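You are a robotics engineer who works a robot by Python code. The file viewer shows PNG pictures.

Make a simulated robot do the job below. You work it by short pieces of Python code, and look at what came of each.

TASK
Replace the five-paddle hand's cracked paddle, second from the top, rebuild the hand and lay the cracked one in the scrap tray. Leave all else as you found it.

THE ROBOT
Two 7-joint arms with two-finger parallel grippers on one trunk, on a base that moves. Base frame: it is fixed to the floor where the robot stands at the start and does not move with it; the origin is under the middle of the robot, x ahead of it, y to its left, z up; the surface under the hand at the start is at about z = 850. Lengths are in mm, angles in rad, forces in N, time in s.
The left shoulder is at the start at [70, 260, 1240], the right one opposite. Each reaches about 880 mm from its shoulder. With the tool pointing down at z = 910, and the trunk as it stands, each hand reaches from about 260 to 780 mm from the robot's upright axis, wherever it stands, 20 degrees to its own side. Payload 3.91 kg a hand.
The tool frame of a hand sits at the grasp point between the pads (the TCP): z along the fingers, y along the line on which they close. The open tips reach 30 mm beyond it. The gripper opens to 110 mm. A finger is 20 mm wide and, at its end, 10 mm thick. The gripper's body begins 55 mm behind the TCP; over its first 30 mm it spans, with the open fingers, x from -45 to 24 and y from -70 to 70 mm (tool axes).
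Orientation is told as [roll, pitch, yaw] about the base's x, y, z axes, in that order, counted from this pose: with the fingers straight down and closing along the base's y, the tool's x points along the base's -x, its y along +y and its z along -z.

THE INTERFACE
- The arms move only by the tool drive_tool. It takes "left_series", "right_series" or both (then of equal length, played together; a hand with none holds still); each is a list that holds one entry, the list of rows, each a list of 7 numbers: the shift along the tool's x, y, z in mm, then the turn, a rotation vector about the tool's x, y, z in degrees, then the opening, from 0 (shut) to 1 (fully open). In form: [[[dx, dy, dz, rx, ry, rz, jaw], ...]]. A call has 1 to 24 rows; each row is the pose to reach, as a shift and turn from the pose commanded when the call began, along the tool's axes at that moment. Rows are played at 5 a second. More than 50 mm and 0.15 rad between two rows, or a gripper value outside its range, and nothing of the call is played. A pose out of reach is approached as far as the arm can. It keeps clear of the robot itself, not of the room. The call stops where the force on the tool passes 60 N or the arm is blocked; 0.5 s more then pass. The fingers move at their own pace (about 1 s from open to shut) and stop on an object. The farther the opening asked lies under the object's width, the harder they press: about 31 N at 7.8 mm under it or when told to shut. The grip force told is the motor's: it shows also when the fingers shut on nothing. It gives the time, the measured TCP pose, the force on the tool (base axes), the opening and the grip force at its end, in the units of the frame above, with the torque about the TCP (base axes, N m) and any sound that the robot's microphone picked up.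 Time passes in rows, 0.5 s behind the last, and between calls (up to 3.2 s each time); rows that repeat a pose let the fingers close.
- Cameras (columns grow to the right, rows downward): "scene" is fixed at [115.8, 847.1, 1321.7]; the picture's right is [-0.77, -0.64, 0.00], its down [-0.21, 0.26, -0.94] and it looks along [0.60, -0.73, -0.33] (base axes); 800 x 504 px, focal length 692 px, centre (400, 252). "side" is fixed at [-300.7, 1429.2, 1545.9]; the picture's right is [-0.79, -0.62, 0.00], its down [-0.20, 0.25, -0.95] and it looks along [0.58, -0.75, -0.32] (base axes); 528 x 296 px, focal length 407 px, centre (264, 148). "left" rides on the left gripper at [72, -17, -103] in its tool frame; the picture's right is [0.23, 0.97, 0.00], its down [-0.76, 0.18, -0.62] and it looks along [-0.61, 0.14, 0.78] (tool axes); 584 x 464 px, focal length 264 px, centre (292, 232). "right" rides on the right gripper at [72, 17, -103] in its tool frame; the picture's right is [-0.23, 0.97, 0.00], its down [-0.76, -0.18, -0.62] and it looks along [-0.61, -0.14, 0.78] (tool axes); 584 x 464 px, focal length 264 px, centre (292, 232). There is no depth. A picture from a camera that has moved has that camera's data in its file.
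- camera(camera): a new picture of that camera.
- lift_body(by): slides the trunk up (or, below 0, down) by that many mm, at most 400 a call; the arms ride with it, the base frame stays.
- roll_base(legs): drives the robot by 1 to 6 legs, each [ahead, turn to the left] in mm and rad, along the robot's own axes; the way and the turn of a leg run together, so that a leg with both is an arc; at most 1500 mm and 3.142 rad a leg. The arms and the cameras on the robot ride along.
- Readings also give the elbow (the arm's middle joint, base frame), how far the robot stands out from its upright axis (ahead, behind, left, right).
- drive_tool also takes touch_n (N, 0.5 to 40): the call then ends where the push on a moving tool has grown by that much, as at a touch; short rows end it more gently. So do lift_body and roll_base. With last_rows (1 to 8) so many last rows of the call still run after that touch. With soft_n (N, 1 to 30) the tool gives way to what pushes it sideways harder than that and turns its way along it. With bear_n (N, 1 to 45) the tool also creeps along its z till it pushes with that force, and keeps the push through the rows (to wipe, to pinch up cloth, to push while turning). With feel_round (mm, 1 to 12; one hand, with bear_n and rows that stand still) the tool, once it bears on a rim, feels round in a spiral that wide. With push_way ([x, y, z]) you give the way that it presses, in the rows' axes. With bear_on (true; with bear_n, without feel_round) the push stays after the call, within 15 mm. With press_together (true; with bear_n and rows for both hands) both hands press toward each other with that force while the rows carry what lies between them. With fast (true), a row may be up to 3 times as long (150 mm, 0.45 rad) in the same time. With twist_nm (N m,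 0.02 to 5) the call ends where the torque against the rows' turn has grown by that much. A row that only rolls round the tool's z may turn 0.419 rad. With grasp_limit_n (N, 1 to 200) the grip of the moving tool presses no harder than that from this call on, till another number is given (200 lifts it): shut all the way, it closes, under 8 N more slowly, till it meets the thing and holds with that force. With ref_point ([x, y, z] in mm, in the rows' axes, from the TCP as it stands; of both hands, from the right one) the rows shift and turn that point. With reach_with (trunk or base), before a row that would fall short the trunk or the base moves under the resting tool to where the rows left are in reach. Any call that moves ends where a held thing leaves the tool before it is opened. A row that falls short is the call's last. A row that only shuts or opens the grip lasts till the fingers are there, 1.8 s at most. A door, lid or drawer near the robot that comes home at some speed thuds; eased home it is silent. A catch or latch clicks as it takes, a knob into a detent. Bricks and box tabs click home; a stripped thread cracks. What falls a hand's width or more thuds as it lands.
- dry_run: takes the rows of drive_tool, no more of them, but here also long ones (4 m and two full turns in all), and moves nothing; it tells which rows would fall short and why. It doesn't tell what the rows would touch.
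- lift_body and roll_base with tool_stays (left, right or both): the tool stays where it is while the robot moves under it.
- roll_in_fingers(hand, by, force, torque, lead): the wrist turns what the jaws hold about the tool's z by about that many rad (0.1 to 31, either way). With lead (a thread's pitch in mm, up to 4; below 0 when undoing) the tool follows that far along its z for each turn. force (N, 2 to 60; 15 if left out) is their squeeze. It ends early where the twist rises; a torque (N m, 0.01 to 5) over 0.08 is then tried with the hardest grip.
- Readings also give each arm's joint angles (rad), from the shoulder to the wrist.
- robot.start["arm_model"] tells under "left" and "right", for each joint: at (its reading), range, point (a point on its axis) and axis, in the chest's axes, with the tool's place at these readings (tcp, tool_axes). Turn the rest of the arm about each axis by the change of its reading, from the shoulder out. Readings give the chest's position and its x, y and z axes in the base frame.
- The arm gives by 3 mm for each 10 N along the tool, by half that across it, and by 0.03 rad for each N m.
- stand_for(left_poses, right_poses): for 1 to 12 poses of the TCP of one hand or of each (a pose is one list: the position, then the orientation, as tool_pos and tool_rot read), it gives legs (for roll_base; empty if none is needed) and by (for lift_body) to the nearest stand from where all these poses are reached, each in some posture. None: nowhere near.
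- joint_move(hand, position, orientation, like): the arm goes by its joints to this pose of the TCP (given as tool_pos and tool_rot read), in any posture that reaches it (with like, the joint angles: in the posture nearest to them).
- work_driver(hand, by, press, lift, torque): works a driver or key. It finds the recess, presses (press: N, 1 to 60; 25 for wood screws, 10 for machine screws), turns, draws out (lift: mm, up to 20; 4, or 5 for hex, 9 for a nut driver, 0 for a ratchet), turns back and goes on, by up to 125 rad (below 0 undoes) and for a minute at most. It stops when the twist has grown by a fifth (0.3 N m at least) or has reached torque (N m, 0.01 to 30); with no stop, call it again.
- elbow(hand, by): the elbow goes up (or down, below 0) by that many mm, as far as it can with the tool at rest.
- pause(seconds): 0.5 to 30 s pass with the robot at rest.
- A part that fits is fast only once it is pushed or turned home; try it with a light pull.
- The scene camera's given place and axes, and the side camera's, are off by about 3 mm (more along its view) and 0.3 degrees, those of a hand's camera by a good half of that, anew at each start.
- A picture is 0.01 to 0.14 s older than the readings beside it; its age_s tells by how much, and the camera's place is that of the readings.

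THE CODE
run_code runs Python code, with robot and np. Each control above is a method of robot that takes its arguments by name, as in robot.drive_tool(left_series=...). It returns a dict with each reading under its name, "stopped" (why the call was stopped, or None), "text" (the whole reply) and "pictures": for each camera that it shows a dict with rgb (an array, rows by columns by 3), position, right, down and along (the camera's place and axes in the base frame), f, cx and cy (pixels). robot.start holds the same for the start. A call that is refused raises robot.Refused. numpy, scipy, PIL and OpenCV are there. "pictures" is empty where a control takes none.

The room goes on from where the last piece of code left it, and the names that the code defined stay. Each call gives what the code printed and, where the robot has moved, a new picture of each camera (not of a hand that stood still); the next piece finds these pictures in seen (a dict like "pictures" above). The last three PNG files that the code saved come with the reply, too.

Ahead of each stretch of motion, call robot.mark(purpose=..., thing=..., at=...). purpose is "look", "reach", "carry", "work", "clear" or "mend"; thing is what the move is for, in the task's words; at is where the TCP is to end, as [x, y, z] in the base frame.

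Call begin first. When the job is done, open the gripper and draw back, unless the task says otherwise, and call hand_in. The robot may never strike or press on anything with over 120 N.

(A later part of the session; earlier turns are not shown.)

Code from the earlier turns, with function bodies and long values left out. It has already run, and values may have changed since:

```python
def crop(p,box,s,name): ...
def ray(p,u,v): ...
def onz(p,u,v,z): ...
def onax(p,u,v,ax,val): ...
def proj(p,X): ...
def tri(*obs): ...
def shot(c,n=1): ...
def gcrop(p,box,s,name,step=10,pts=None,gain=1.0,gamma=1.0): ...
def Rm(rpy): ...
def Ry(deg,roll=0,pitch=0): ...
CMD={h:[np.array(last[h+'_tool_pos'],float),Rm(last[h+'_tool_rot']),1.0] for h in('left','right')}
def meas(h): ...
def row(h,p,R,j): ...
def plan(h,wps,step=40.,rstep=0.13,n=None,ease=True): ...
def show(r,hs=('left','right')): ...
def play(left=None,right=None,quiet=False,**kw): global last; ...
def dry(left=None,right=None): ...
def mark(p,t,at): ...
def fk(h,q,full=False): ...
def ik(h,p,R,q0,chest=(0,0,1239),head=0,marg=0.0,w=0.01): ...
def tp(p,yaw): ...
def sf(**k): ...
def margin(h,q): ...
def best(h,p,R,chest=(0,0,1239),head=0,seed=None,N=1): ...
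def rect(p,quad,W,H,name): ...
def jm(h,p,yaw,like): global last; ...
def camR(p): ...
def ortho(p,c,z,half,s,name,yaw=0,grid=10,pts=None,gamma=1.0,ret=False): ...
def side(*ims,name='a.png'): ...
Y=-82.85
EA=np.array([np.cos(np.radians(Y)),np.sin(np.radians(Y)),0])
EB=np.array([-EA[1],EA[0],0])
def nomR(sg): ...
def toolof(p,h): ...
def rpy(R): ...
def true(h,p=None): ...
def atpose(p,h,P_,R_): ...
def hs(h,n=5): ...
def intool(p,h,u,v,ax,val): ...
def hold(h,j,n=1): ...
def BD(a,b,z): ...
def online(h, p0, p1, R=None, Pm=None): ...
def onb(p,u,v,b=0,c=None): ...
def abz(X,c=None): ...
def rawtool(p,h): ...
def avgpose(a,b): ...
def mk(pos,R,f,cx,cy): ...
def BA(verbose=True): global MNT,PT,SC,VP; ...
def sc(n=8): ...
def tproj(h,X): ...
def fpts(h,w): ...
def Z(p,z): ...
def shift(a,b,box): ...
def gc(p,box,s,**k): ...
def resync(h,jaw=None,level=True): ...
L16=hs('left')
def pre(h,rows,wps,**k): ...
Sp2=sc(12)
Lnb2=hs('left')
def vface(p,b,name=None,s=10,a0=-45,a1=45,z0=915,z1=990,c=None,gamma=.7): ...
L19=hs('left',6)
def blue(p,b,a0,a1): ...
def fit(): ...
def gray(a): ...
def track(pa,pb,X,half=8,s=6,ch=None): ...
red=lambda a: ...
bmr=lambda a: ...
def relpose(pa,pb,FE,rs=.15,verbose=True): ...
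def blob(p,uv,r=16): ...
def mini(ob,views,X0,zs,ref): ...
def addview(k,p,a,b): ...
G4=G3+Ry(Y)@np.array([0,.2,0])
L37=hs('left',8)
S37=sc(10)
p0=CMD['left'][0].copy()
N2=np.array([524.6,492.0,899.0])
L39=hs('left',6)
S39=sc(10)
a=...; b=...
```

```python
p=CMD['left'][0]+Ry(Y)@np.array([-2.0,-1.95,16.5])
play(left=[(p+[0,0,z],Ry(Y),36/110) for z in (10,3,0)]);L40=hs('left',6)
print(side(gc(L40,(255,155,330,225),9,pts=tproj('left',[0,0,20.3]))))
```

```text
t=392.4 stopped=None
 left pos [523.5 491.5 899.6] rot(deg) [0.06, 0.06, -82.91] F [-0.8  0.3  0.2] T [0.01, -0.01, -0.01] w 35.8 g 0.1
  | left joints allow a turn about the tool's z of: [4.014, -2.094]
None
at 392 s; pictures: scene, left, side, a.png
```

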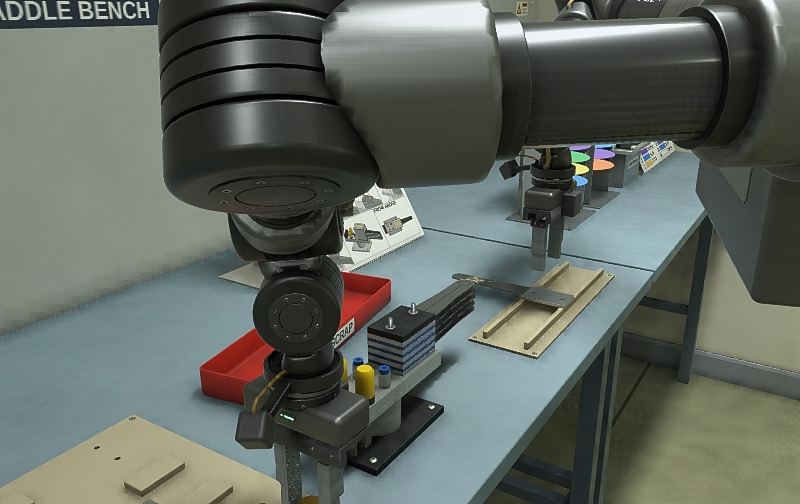

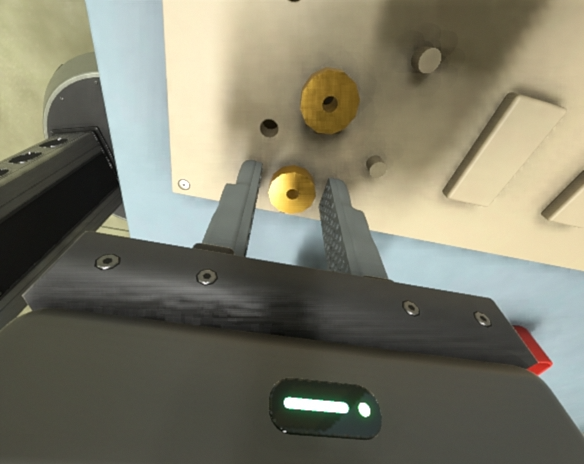

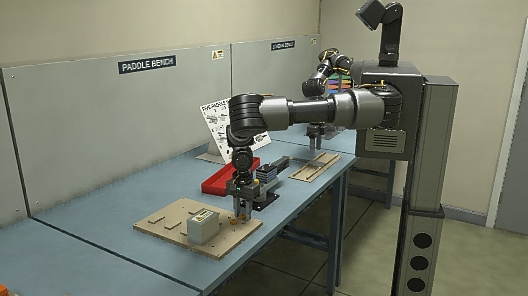

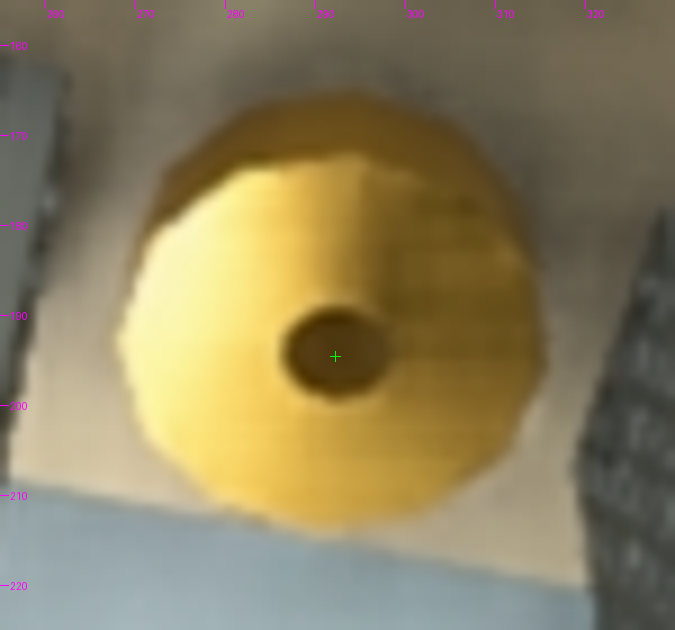

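```python
r=play(left=hold('left',16,1));assert 22<r['left_grip_width']<26
p0=CMD['left'][0].copy();PF=np.array([596.8,244.2,0])
mark('carry','front thumb nut',Z(PF,1012))
play(left=pre('left',[(p0+[0,0,z],Ry(Y),16/110) for z in (6,26)],[(p0+[5,-20,100],None,None),([575,350,1045],None,None),(Z(PF,1040)+[-1,10,0],None,None),(Z(PF,1024),None,None)],step=42))
L41=hs('left',10);S41=sc(10)
side(gc(L41,(245,60,365,225),6,gamma=.8),gc(S41,(380,275,440,335),11,gamma=.7,step=5))
```

```text
t=393.6 stopped=None
 left pos [523.5 489.1 900.1] rot(deg) [0.06, 0.06, -82.91] F [-0.2  0.   0.6] T [0.0, -0.01, -0.01] w 23.5 g 30.5
  | left joints allow a turn about the tool's z of: [4.014, -2.094]
t=396.3 stopped=None
 left pos [ 596.8  243.5 1023. ] rot(deg) [0.06, 0.06, -82.91] F [ 0.3  0.6 -0.3] T [-0.01, -0.01, -0.03] w 23.5 g 30.3
  | left joints allow a turn about the tool's z of: [4.712, -1.571]
at 396 s; pictures: scene, left, side, a.png
```

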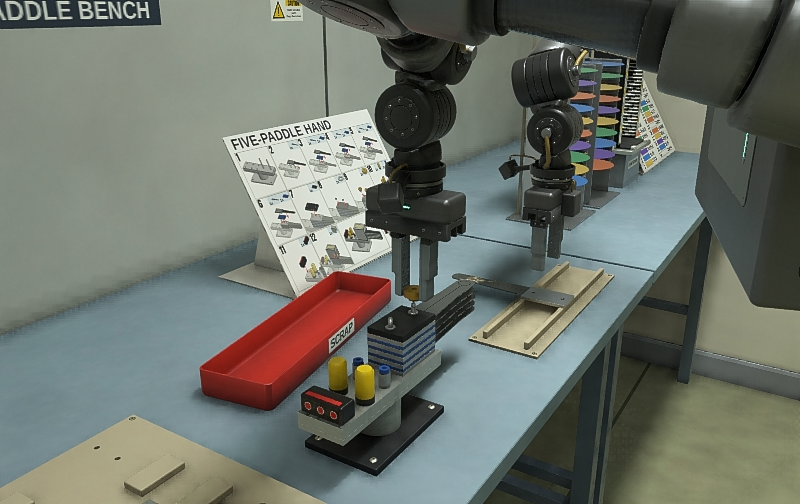

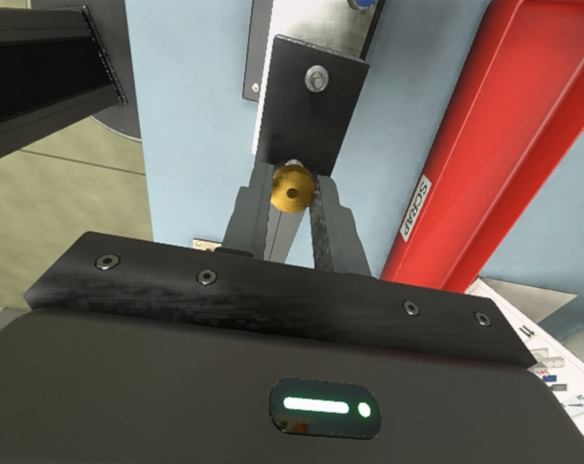

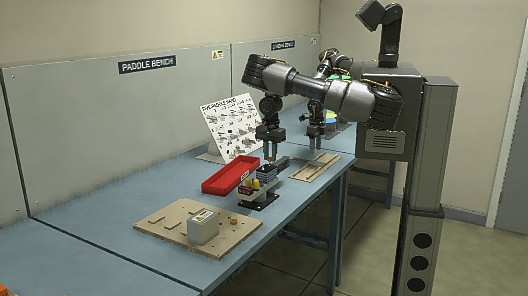

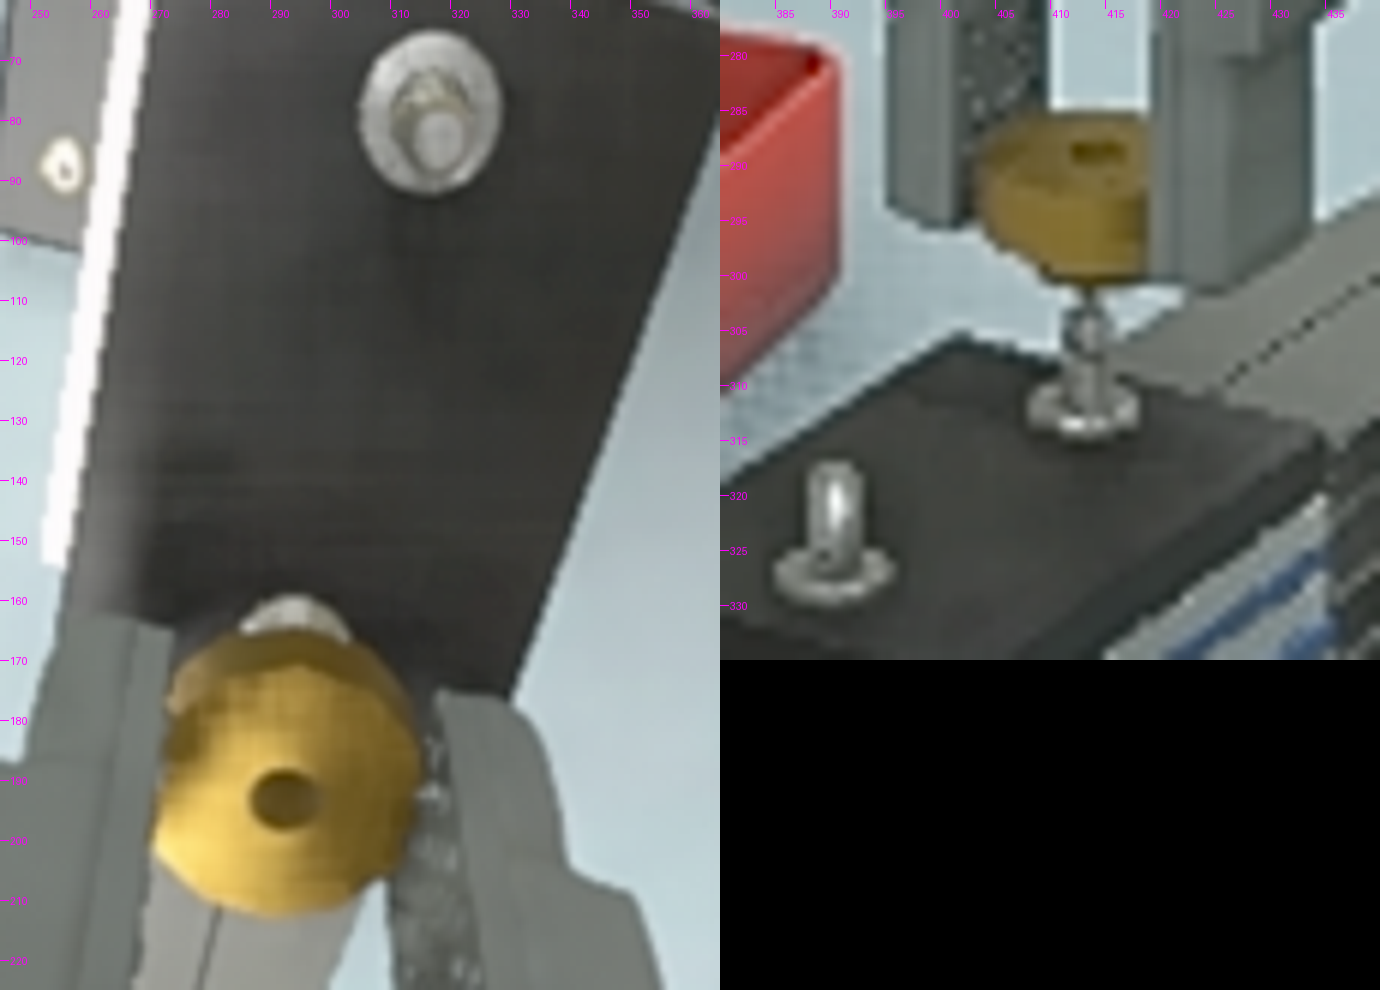

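```python
for zt in (39,40):
    rp=intool(L41,'left',317.7,83.5,2,zt);print('rear pin',rp,'front est',rp+[-50.57,-.3,0],'rear washer',intool(L41,'left',316.6,78.7,2,zt+12.9),'front washer rim',intool(L41,'left',294.3,158.7,2,zt+12.9))
print('nut',intool(L41,'left',292.3,193.3,2,21))
ortho(L41,PF,971,(20,20),20,'a.png',Y,grid=5);
```

```text
rear pin [50.67  0.41 39.  ] front est [ 0.1   0.11 39.  ] rear washer [50.81  0.81 51.9 ] front washer rim [ 6.68 -0.26 51.9 ]
rear pin [50.53  0.53 40.  ] front est [-0.04  0.23 40.  ] rear washer [50.68  0.92 52.9 ] front washer rim [ 6.26 -0.15 52.9 ]
nut [ 0.4  -0.08 21.  ]
at 396 s; pictures: a.png
```

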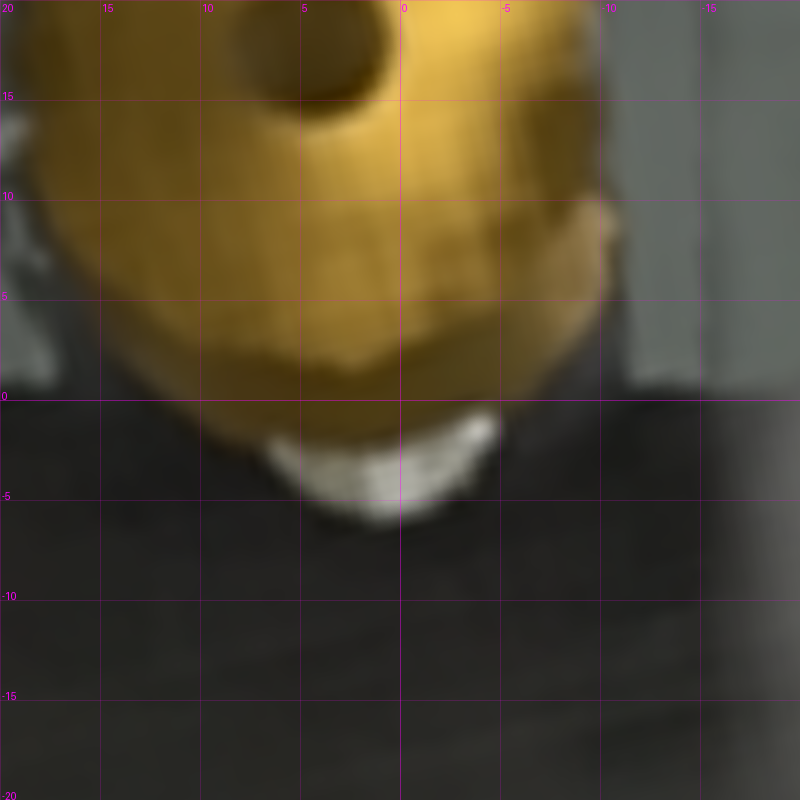

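```python
p=CMD['left'][0]+Ry(Y)@np.array([-.3,.3,0])
r=play(left=[(Z(p,z),Ry(Y),16/110) for z in (1022,1020,1018,1016,1014,1012,1010,1008,1006)],touch_n=5)
if r['stopped']: online('left',Z(p,1030),Z(p,1000),Ry(Y))
L42=hs('left',8);S42=sc(10)
side(gc(L42,(245,60,365,225),6,gamma=.8),gc(S42,(380,275,440,335),11,gamma=.7,step=5))
```

```text
t=398.7 stopped=stopped in row 9 (left hand): the force on the tool changed by as much as was asked; the commanded pose now lies on the row's line, as far along as the tool got
 left pos [ 597.8  244.6 1008.9] rot(deg) [0.06, 0.06, -82.91] F [0.2 0.4 0.7] T [-0.02, 0.0, 0.01] w 23.5 g 30.4
  | left joints allow a turn about the tool's z of: [4.712, -1.571]
  | stopped in row 9 (left hand): the force on the tool changed by as much as was asked; the commanded pose now lies on the row's line, as far along as the tool got
cmd now [ 597.14  243.94 1008.9 ]
at 399 s; pictures: scene, left, side, a.png
```

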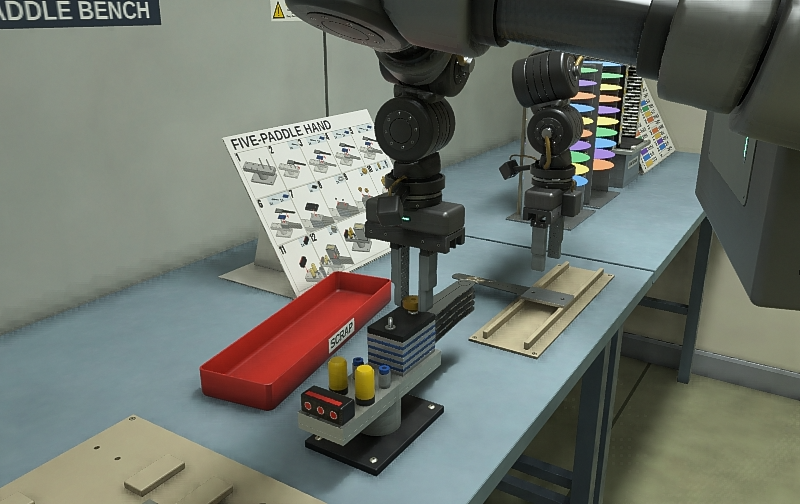

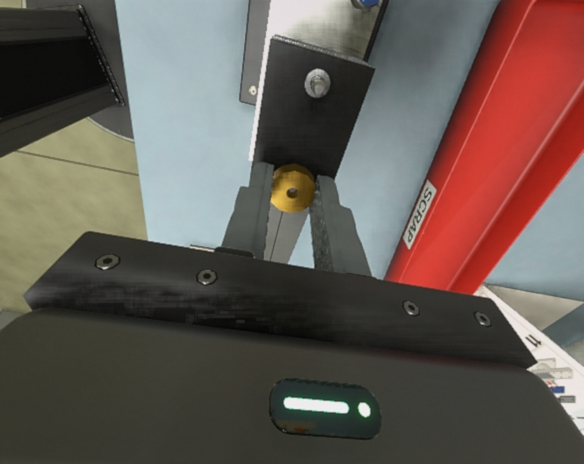

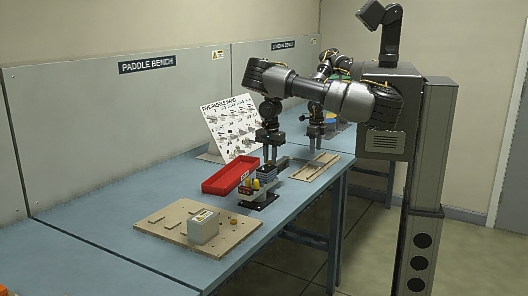

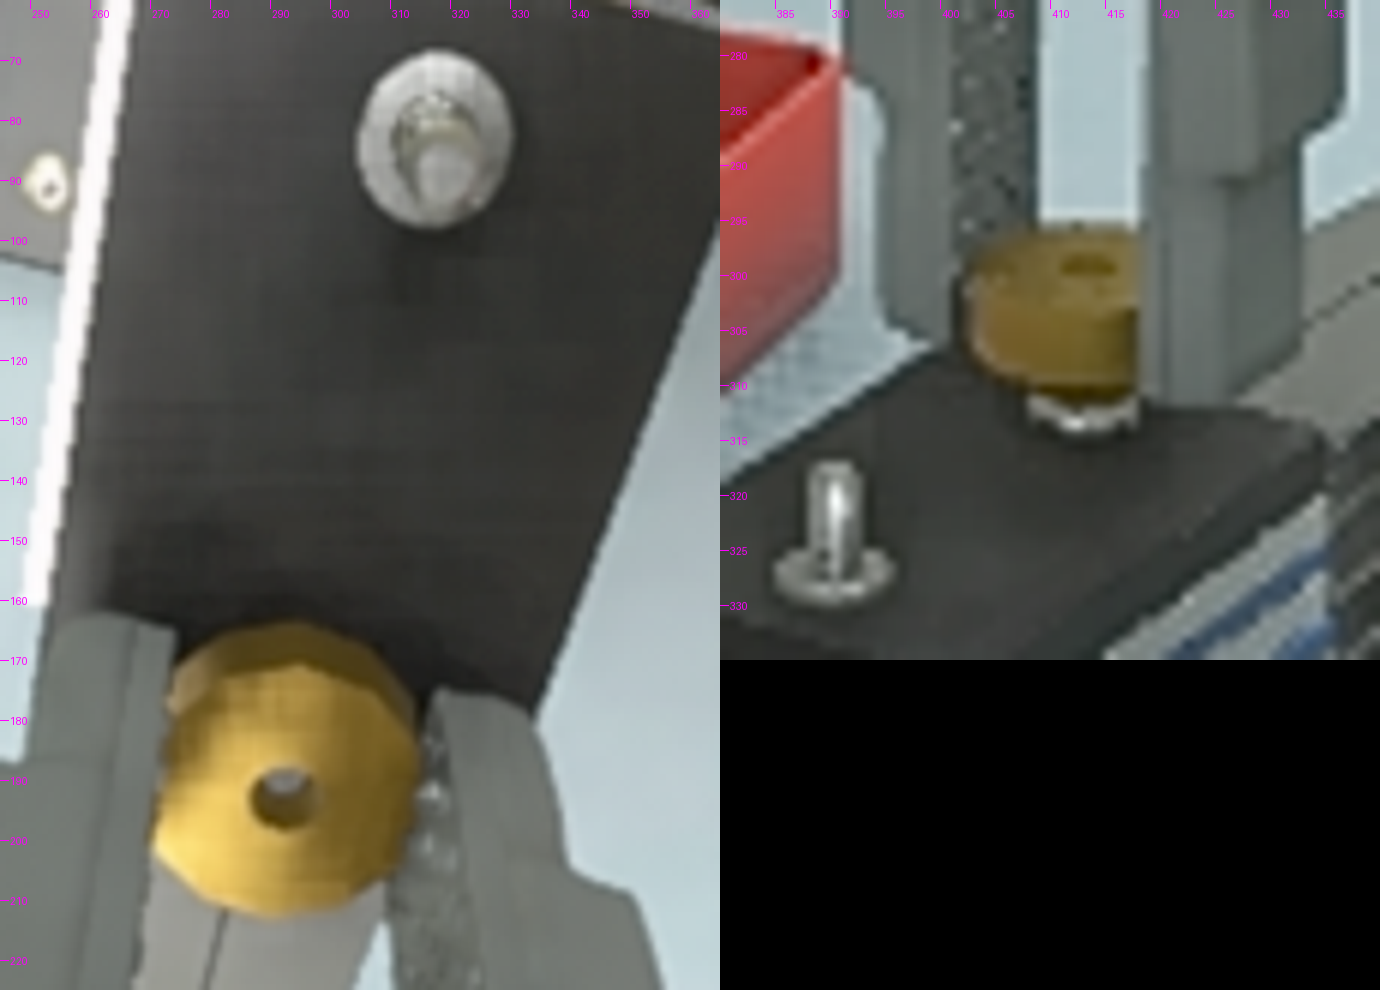

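```python
mark('work','front thumb nut',Z(p,1005))
r=robot.roll_in_fingers(hand='left',by=31,force=15,lead=1.0,torque=0.3);last=r;show(r,['left'])
L43=shot('left',6);S43=sc(10)
side(gc(L43,(255,155,330,225),8,gamma=.8),gc(S43,(393,282,433,322),14,gamma=.7,step=5))
```

```text
t=457.0 stopped=None
 left pos [ 598.   244.7 1003.8] rot(deg) [0.0, 0.8, 26.07] F [ 0.1  0.6 -0.2] T [0.0, -0.01, 0.04] w 37.4 g 0.0
  | fingers rolled: 20.071
  | strokes: 7
at 457 s; pictures: scene, left, side, a.png
```

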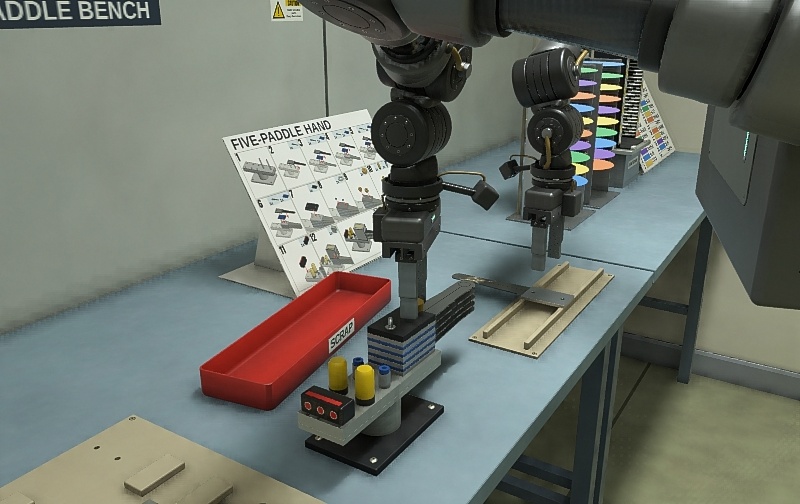

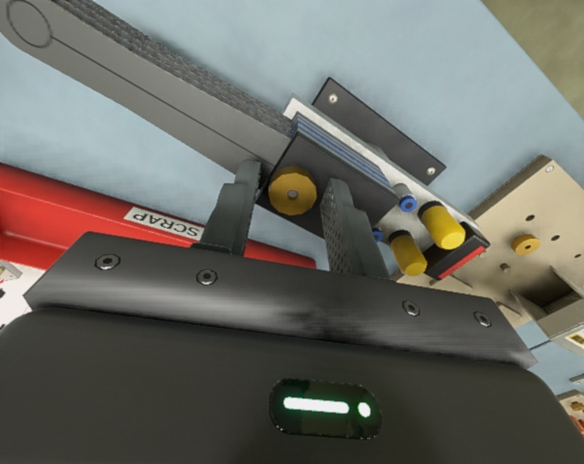

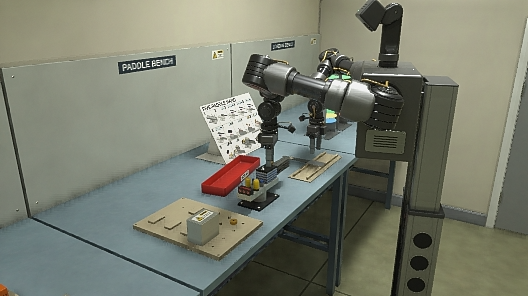

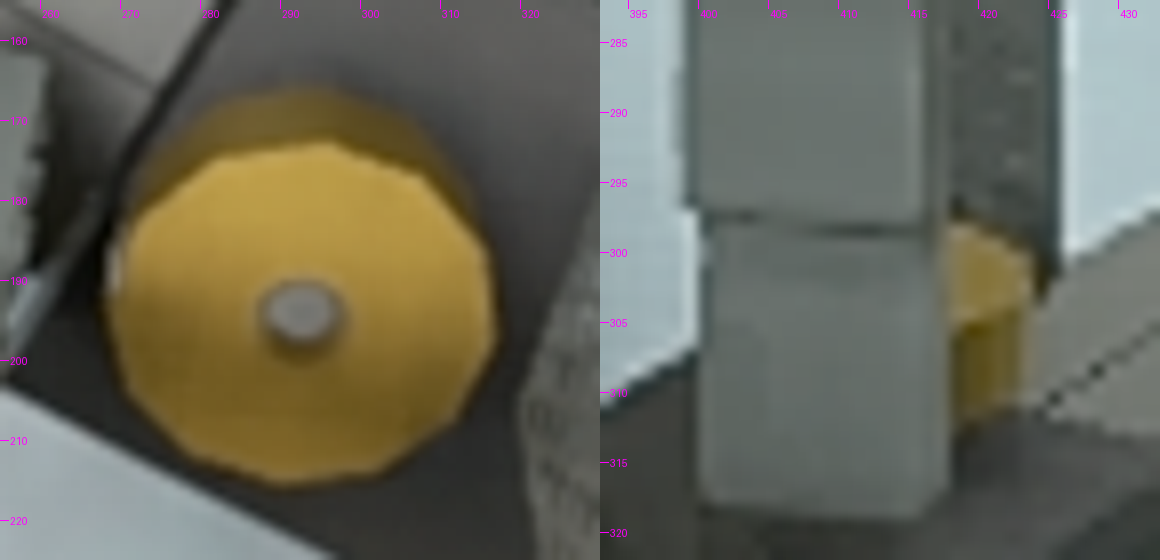

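```python
r=robot.roll_in_fingers(hand='left',by=14,force=15,lead=1.0,torque=0.3);last=r;show(r,['left'])
L43=shot('left',6);S43=sc(10)
side(gc(L16,(255,155,330,225),6,gamma=.8),gc(L43,(255,155,330,225),6,gamma=.8),gc(S43,(393,282,433,322),11,gamma=.7,step=5))
```

```text
t=489.4 stopped=the twist at the wrist rose to the torque asked for
 left pos [ 598.4  244.2 1004.9] rot(deg) [0.69, -0.29, 135.05] F [-0.2  0.3 -0.2] T [0.01, 0.0, 0.04] w 37.2 g 0.0
  | fingers rolled: 4.363
  | strokes: 4
  | stopped: the twist at the wrist rose to the torque asked for
at 489 s; pictures: scene, left, side, a.png
```

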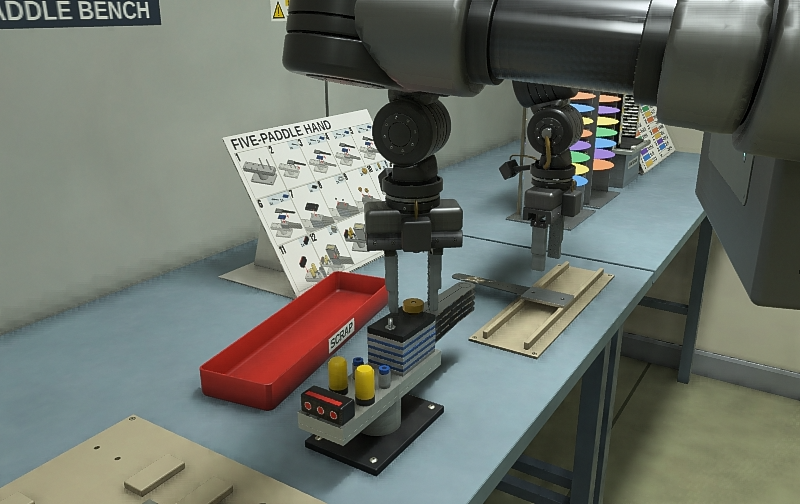

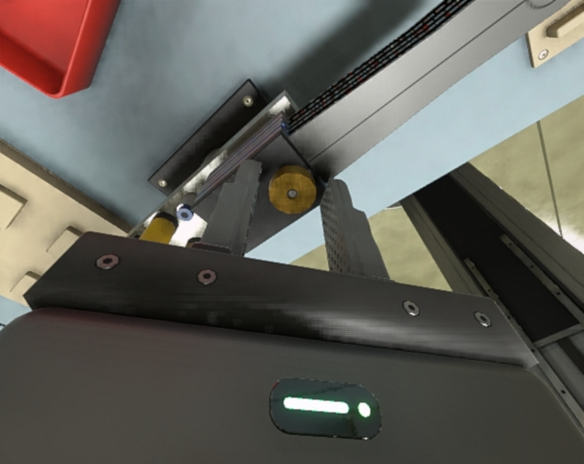

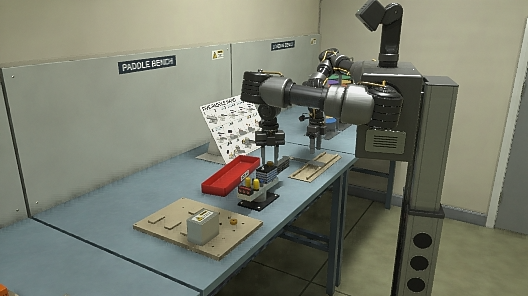

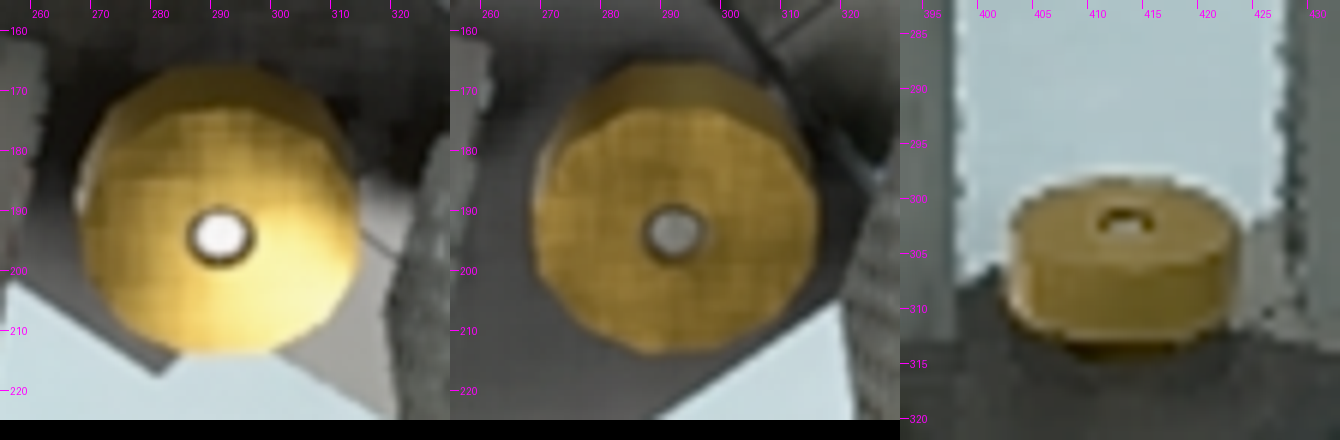

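```python
yw=resync('left',37,level=False);p0=CMD['left'][0].copy();YN=135.
N1p=np.array([523.6,539.3,899.5])
mark('reach','rear thumb nut',N1p)
sl=pre('left',[(p0+[0,0,z],CMD['left'][1],37/110) for z in (6,18)],[(p0+[0,14,36],Ry(YN),None),([565,420,1035],None,None),(N1p+[2,-14,75],None,36),(N1p+[0,0,18],None,36)],step=42)
play(left=sl)
L44=hs('left',6);S44=sc(10)
side(gc(L44,(240,110,360,225),6),gc(S44,(360,280,480,385),6,gamma=.7))
```

```text
left resync [ 597.76  243.84 1004.45] [  0.6   -0.28 135.09]
t=492.3 stopped=None
 left pos [524.8 541.1 919.4] rot(deg) [0.11, -0.29, 134.47] F [-0.3 -0.4 -0.4] T [0.02, 0.0, 0.01] w 37.2 g 0.1
  | left joints allow a turn about the tool's z of: [1.396, -4.712]
at 492 s; pictures: scene, left, side, a.png
```

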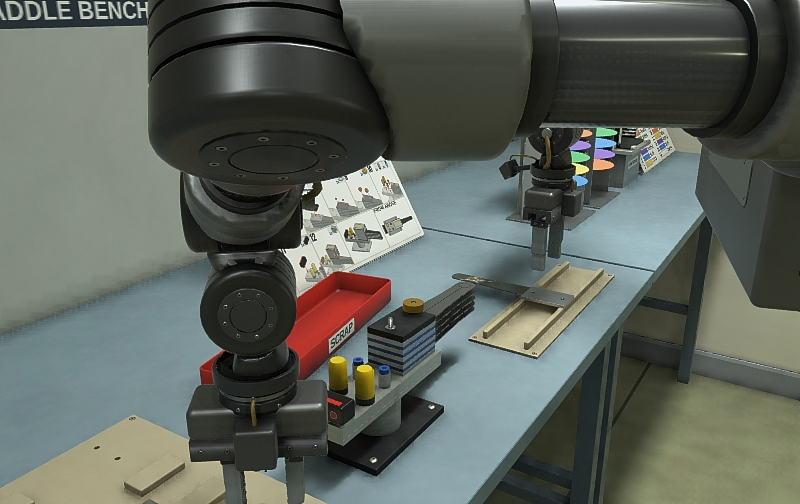

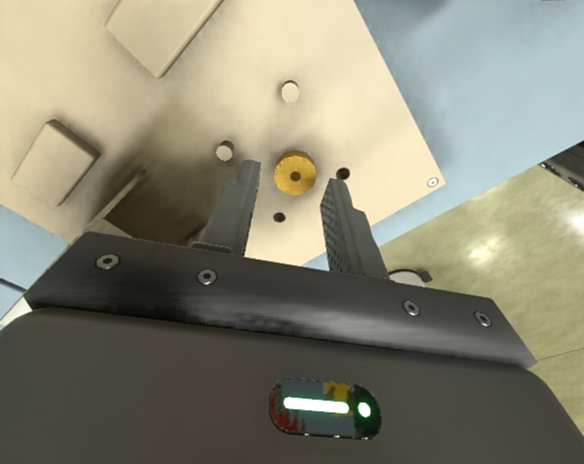

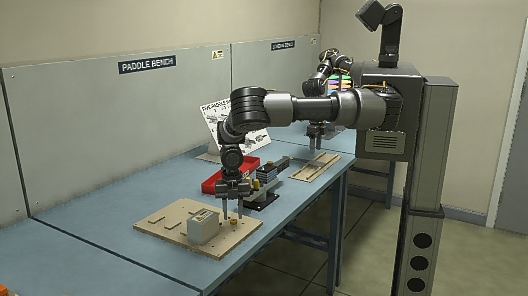

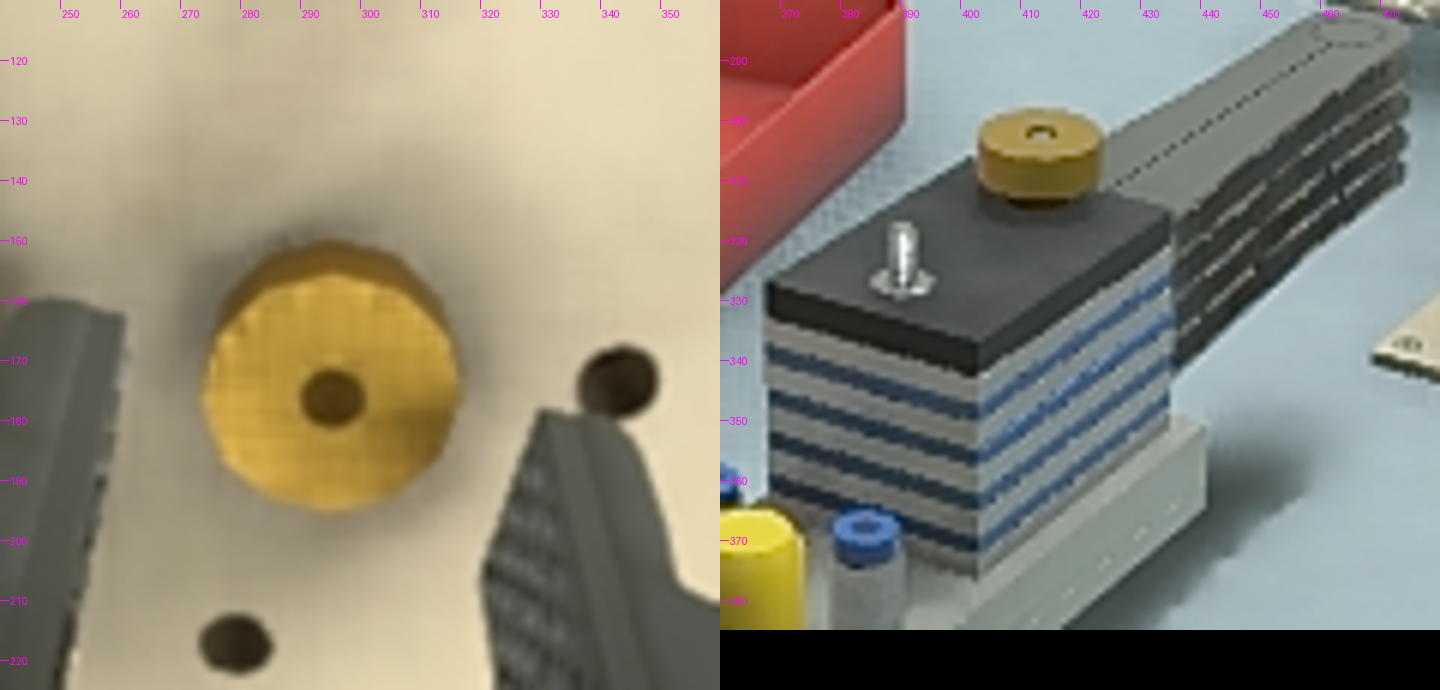

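```python
a=avgpose(rawtool(L44['raw'],'left'),meas('left'));print(a[0],rpy(a[1]))
zt=a[0][2]-879.4;d=intool(L44,'left',295.2,176.3,2,zt);print(d)
CMD['left'][1]=Ry(134.5,.08,-.2)
YN=134.5
p=CMD['left'][0]+Ry(YN)@np.array([d[0],d[1],zt-20.3])
play(left=[(p+[0,0,z],Ry(YN),37/110) for z in (12,4,0)]);L45=hs('left',6)
side(gc(L40,(255,155,330,225),9,pts=tproj('left',[0,0,20.3])),gc(L45,(255,155,330,225),9,pts=tproj('left',[0,0,20.3])))
```

```text
[525.32 540.7  919.06] [  0.07  -0.3  134.48]
[ 1.33  1.48 39.66]
t=493.2 stopped=None
 left pos [526.  538.  899.9] rot(deg) [0.06, 0.11, 134.47] F [-0.6  0.3 -0.2] T [0.04, 0.02, -0.01] w 37.2 g 0.0
  | left joints allow a turn about the tool's z of: [1.396, -4.712]
at 493 s; pictures: scene, left, side, a.png
```

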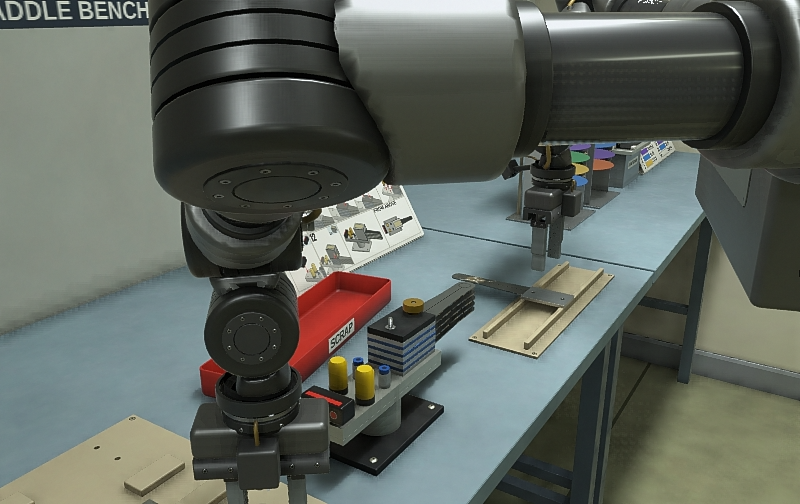

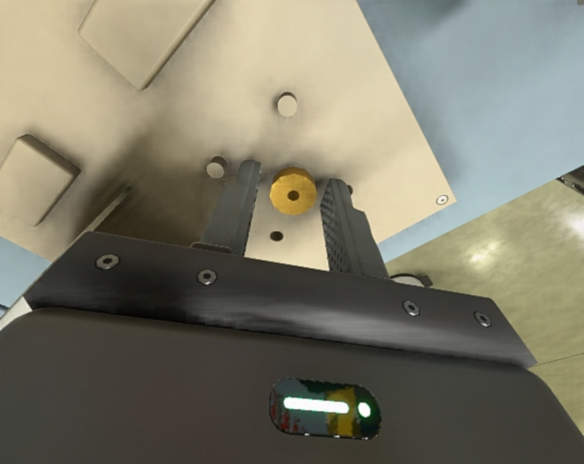

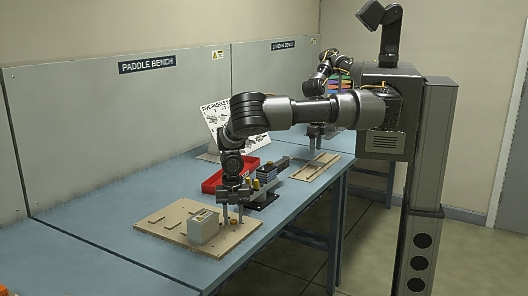

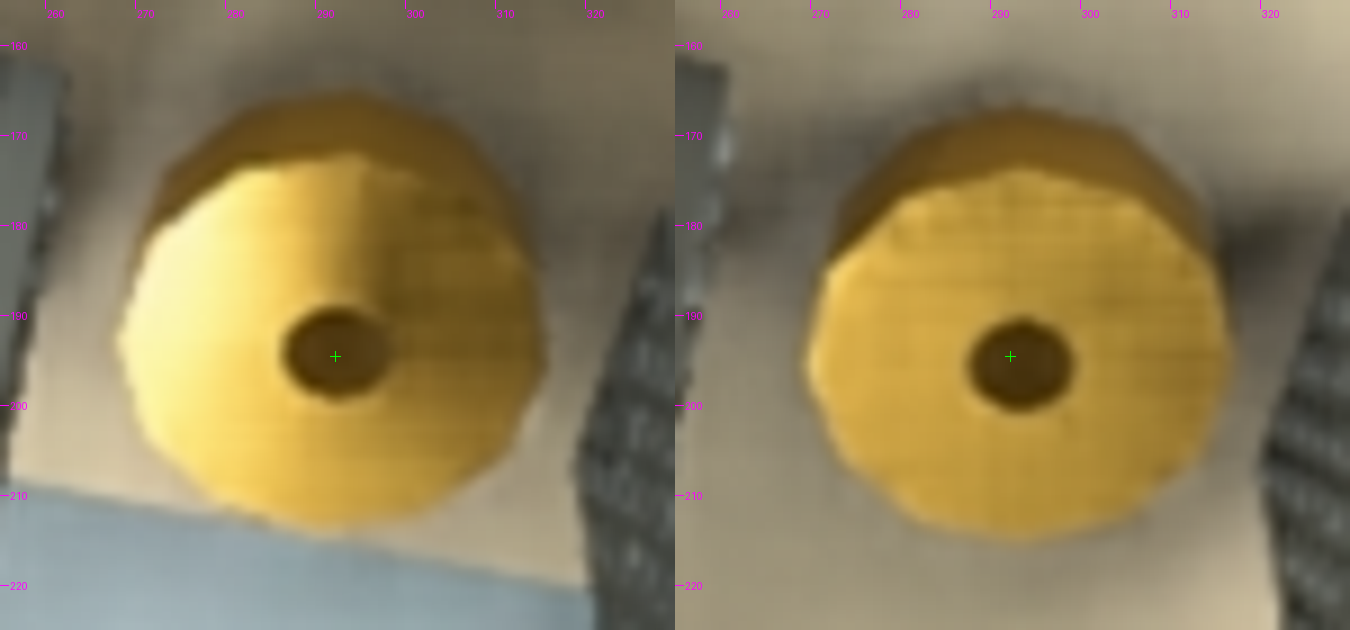

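```python
CMD['left'][0]=CMD['left'][0]+[1.8,1.1,0]
p0=CMD['left'][0]+Ry(YN)@np.array([-.3,.5,0])
r=play(left=[(p0,Ry(YN),16/110)]*2);assert 22<r['left_grip_width']<27
PR=np.array([591.4,294.6,0])
mark('carry','rear thumb nut',Z(PR,1009))
play(left=pre('left',[(p0+[0,0,z],Ry(YN),16/110) for z in (6,26)],[(p0+[5,-20,100],None,None),([575,380,1043],None,None),(Z(PR,1038)+[-1,10,0],None,None),(Z(PR,1024),None,None)],step=42))
L46=hs('left',10);S46=sc(10)
side(gc(L46,(245,70,405,235),5.5,gamma=.8,pts=proj(L46,[PT['nutF'],Z(PT['nutR'],971)])),gc(S46,(365,285,425,345),10,gamma=.7,step=5))
```

```text
t=494.4 stopped=None
 left pos [525.1 537.2 899.4] rot(deg) [0.06, 0.11, 134.47] F [0.2 0.1 1.1] T [0.01, -0.04, 0.0] w 24.0 g 30.4
  | left joints allow a turn about the tool's z of: [1.396, -4.712]
t=497.0 stopped=None
 left pos [ 593.5  294.  1025.3] rot(deg) [0.06, 0.11, 134.47] F [-0.5 -0.8 -0.7] T [-0.01, -0.04, 0.02] w 24.0 g 30.2
  | left joints allow a turn about the tool's z of: [2.094, -4.014]
at 497 s; pictures: scene, left, side, a.png
```

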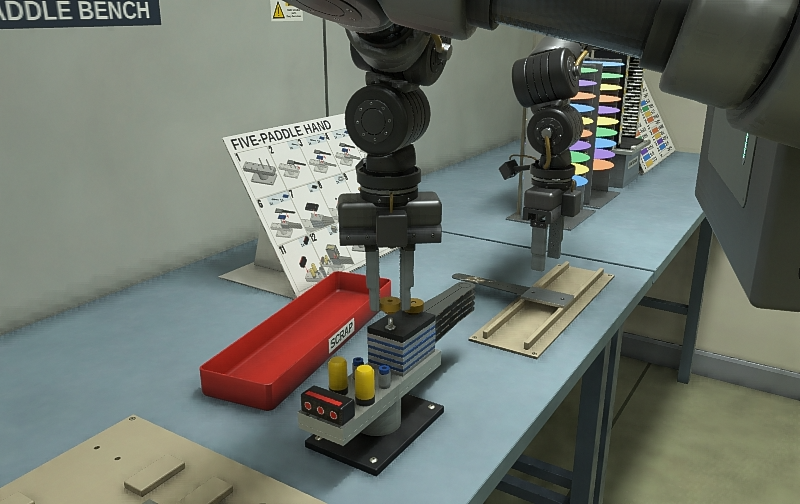

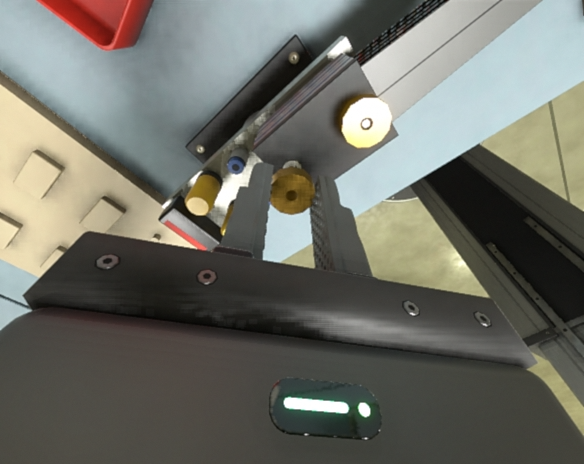

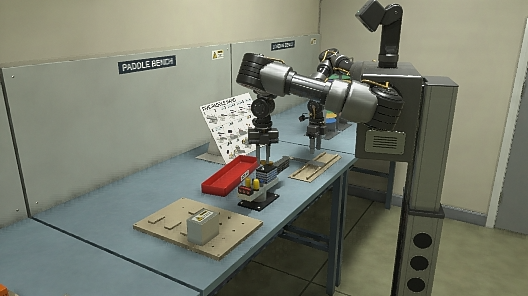

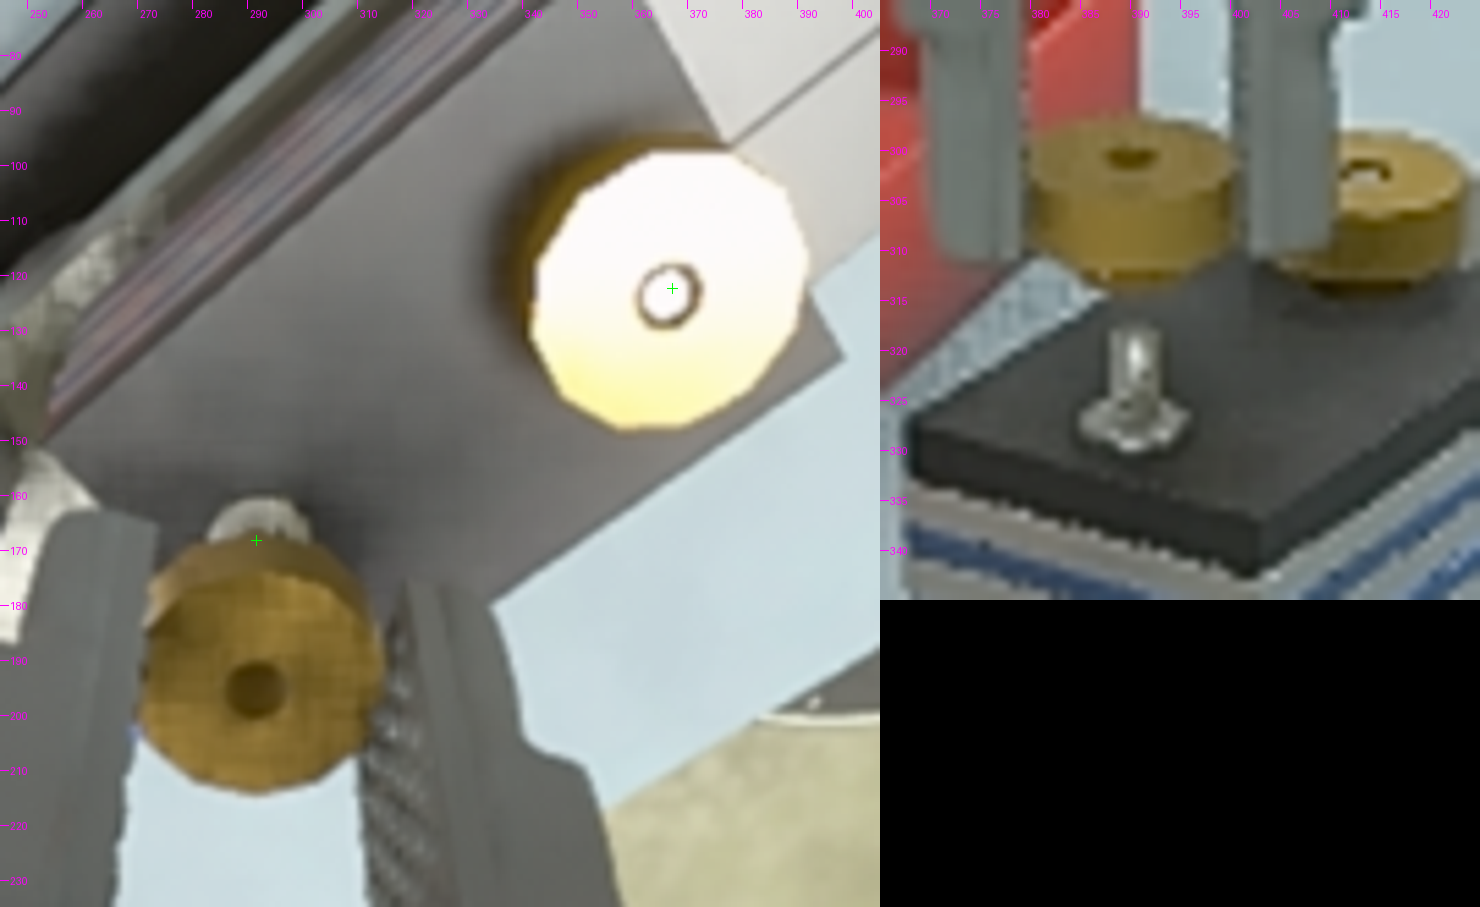

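```python
zt=40.6
fn=intool(L46,'left',366.5,123.8,2,zt);rp=fn+Ry(YN).T@(-50.5*EA+.25*EB);nh=intool(L46,'left',291.6,195.5,2,20.2)
print('rear pin',rp,'nut',nh,'washer rim',intool(L46,'left',293.3,160.3,2,zt+13.5))
d=rp-nh;print(d[:2])
assert np.hypot(*d[:2])<1.5
p=CMD['left'][0]+Ry(YN)@np.array([d[0],d[1],0])
r=play(left=[(Z(p,z),Ry(YN),16/110) for z in (1021.5,1019,1017,1015,1013,1011,1009,1007,1005,1003)],touch_n=5)
if r['stopped']: online('left',Z(p,1030),Z(p,1000),Ry(YN))
L47=hs('left',8);S47=sc(10)
side(gc(L47,(255,155,330,225),8,gamma=.8),gc(S47,(365,285,425,345),10,gamma=.7,step=5))
```

```text
rear pin [-1.52 -0.15 40.6 ] nut [-0.54 -0.24 20.2 ] washer rim [ 4.61 -0.38 54.1 ]
[-0.98  0.09]
t=499.4 stopped=stopped in row 9 (left hand): the force on the tool changed by as much as was asked; the commanded pose now lies on the row's line, as far along as the tool got
 left pos [ 591.3  294.7 1009.9] rot(deg) [0.06, 0.11, 134.47] F [-1.1  0.3  0.3] T [0.01, -0.01, 0.0] w 23.3 g 28.8
  | left joints allow a turn about the tool's z of: [2.094, -4.014]
  | stopped in row 9 (left hand): the force on the tool changed by as much as was asked; the commanded pose now lies on the row's line, as far along as the tool got
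cmd now [ 590.65  295.24 1009.9 ]
at 499 s; pictures: scene, left, side, a.png
```

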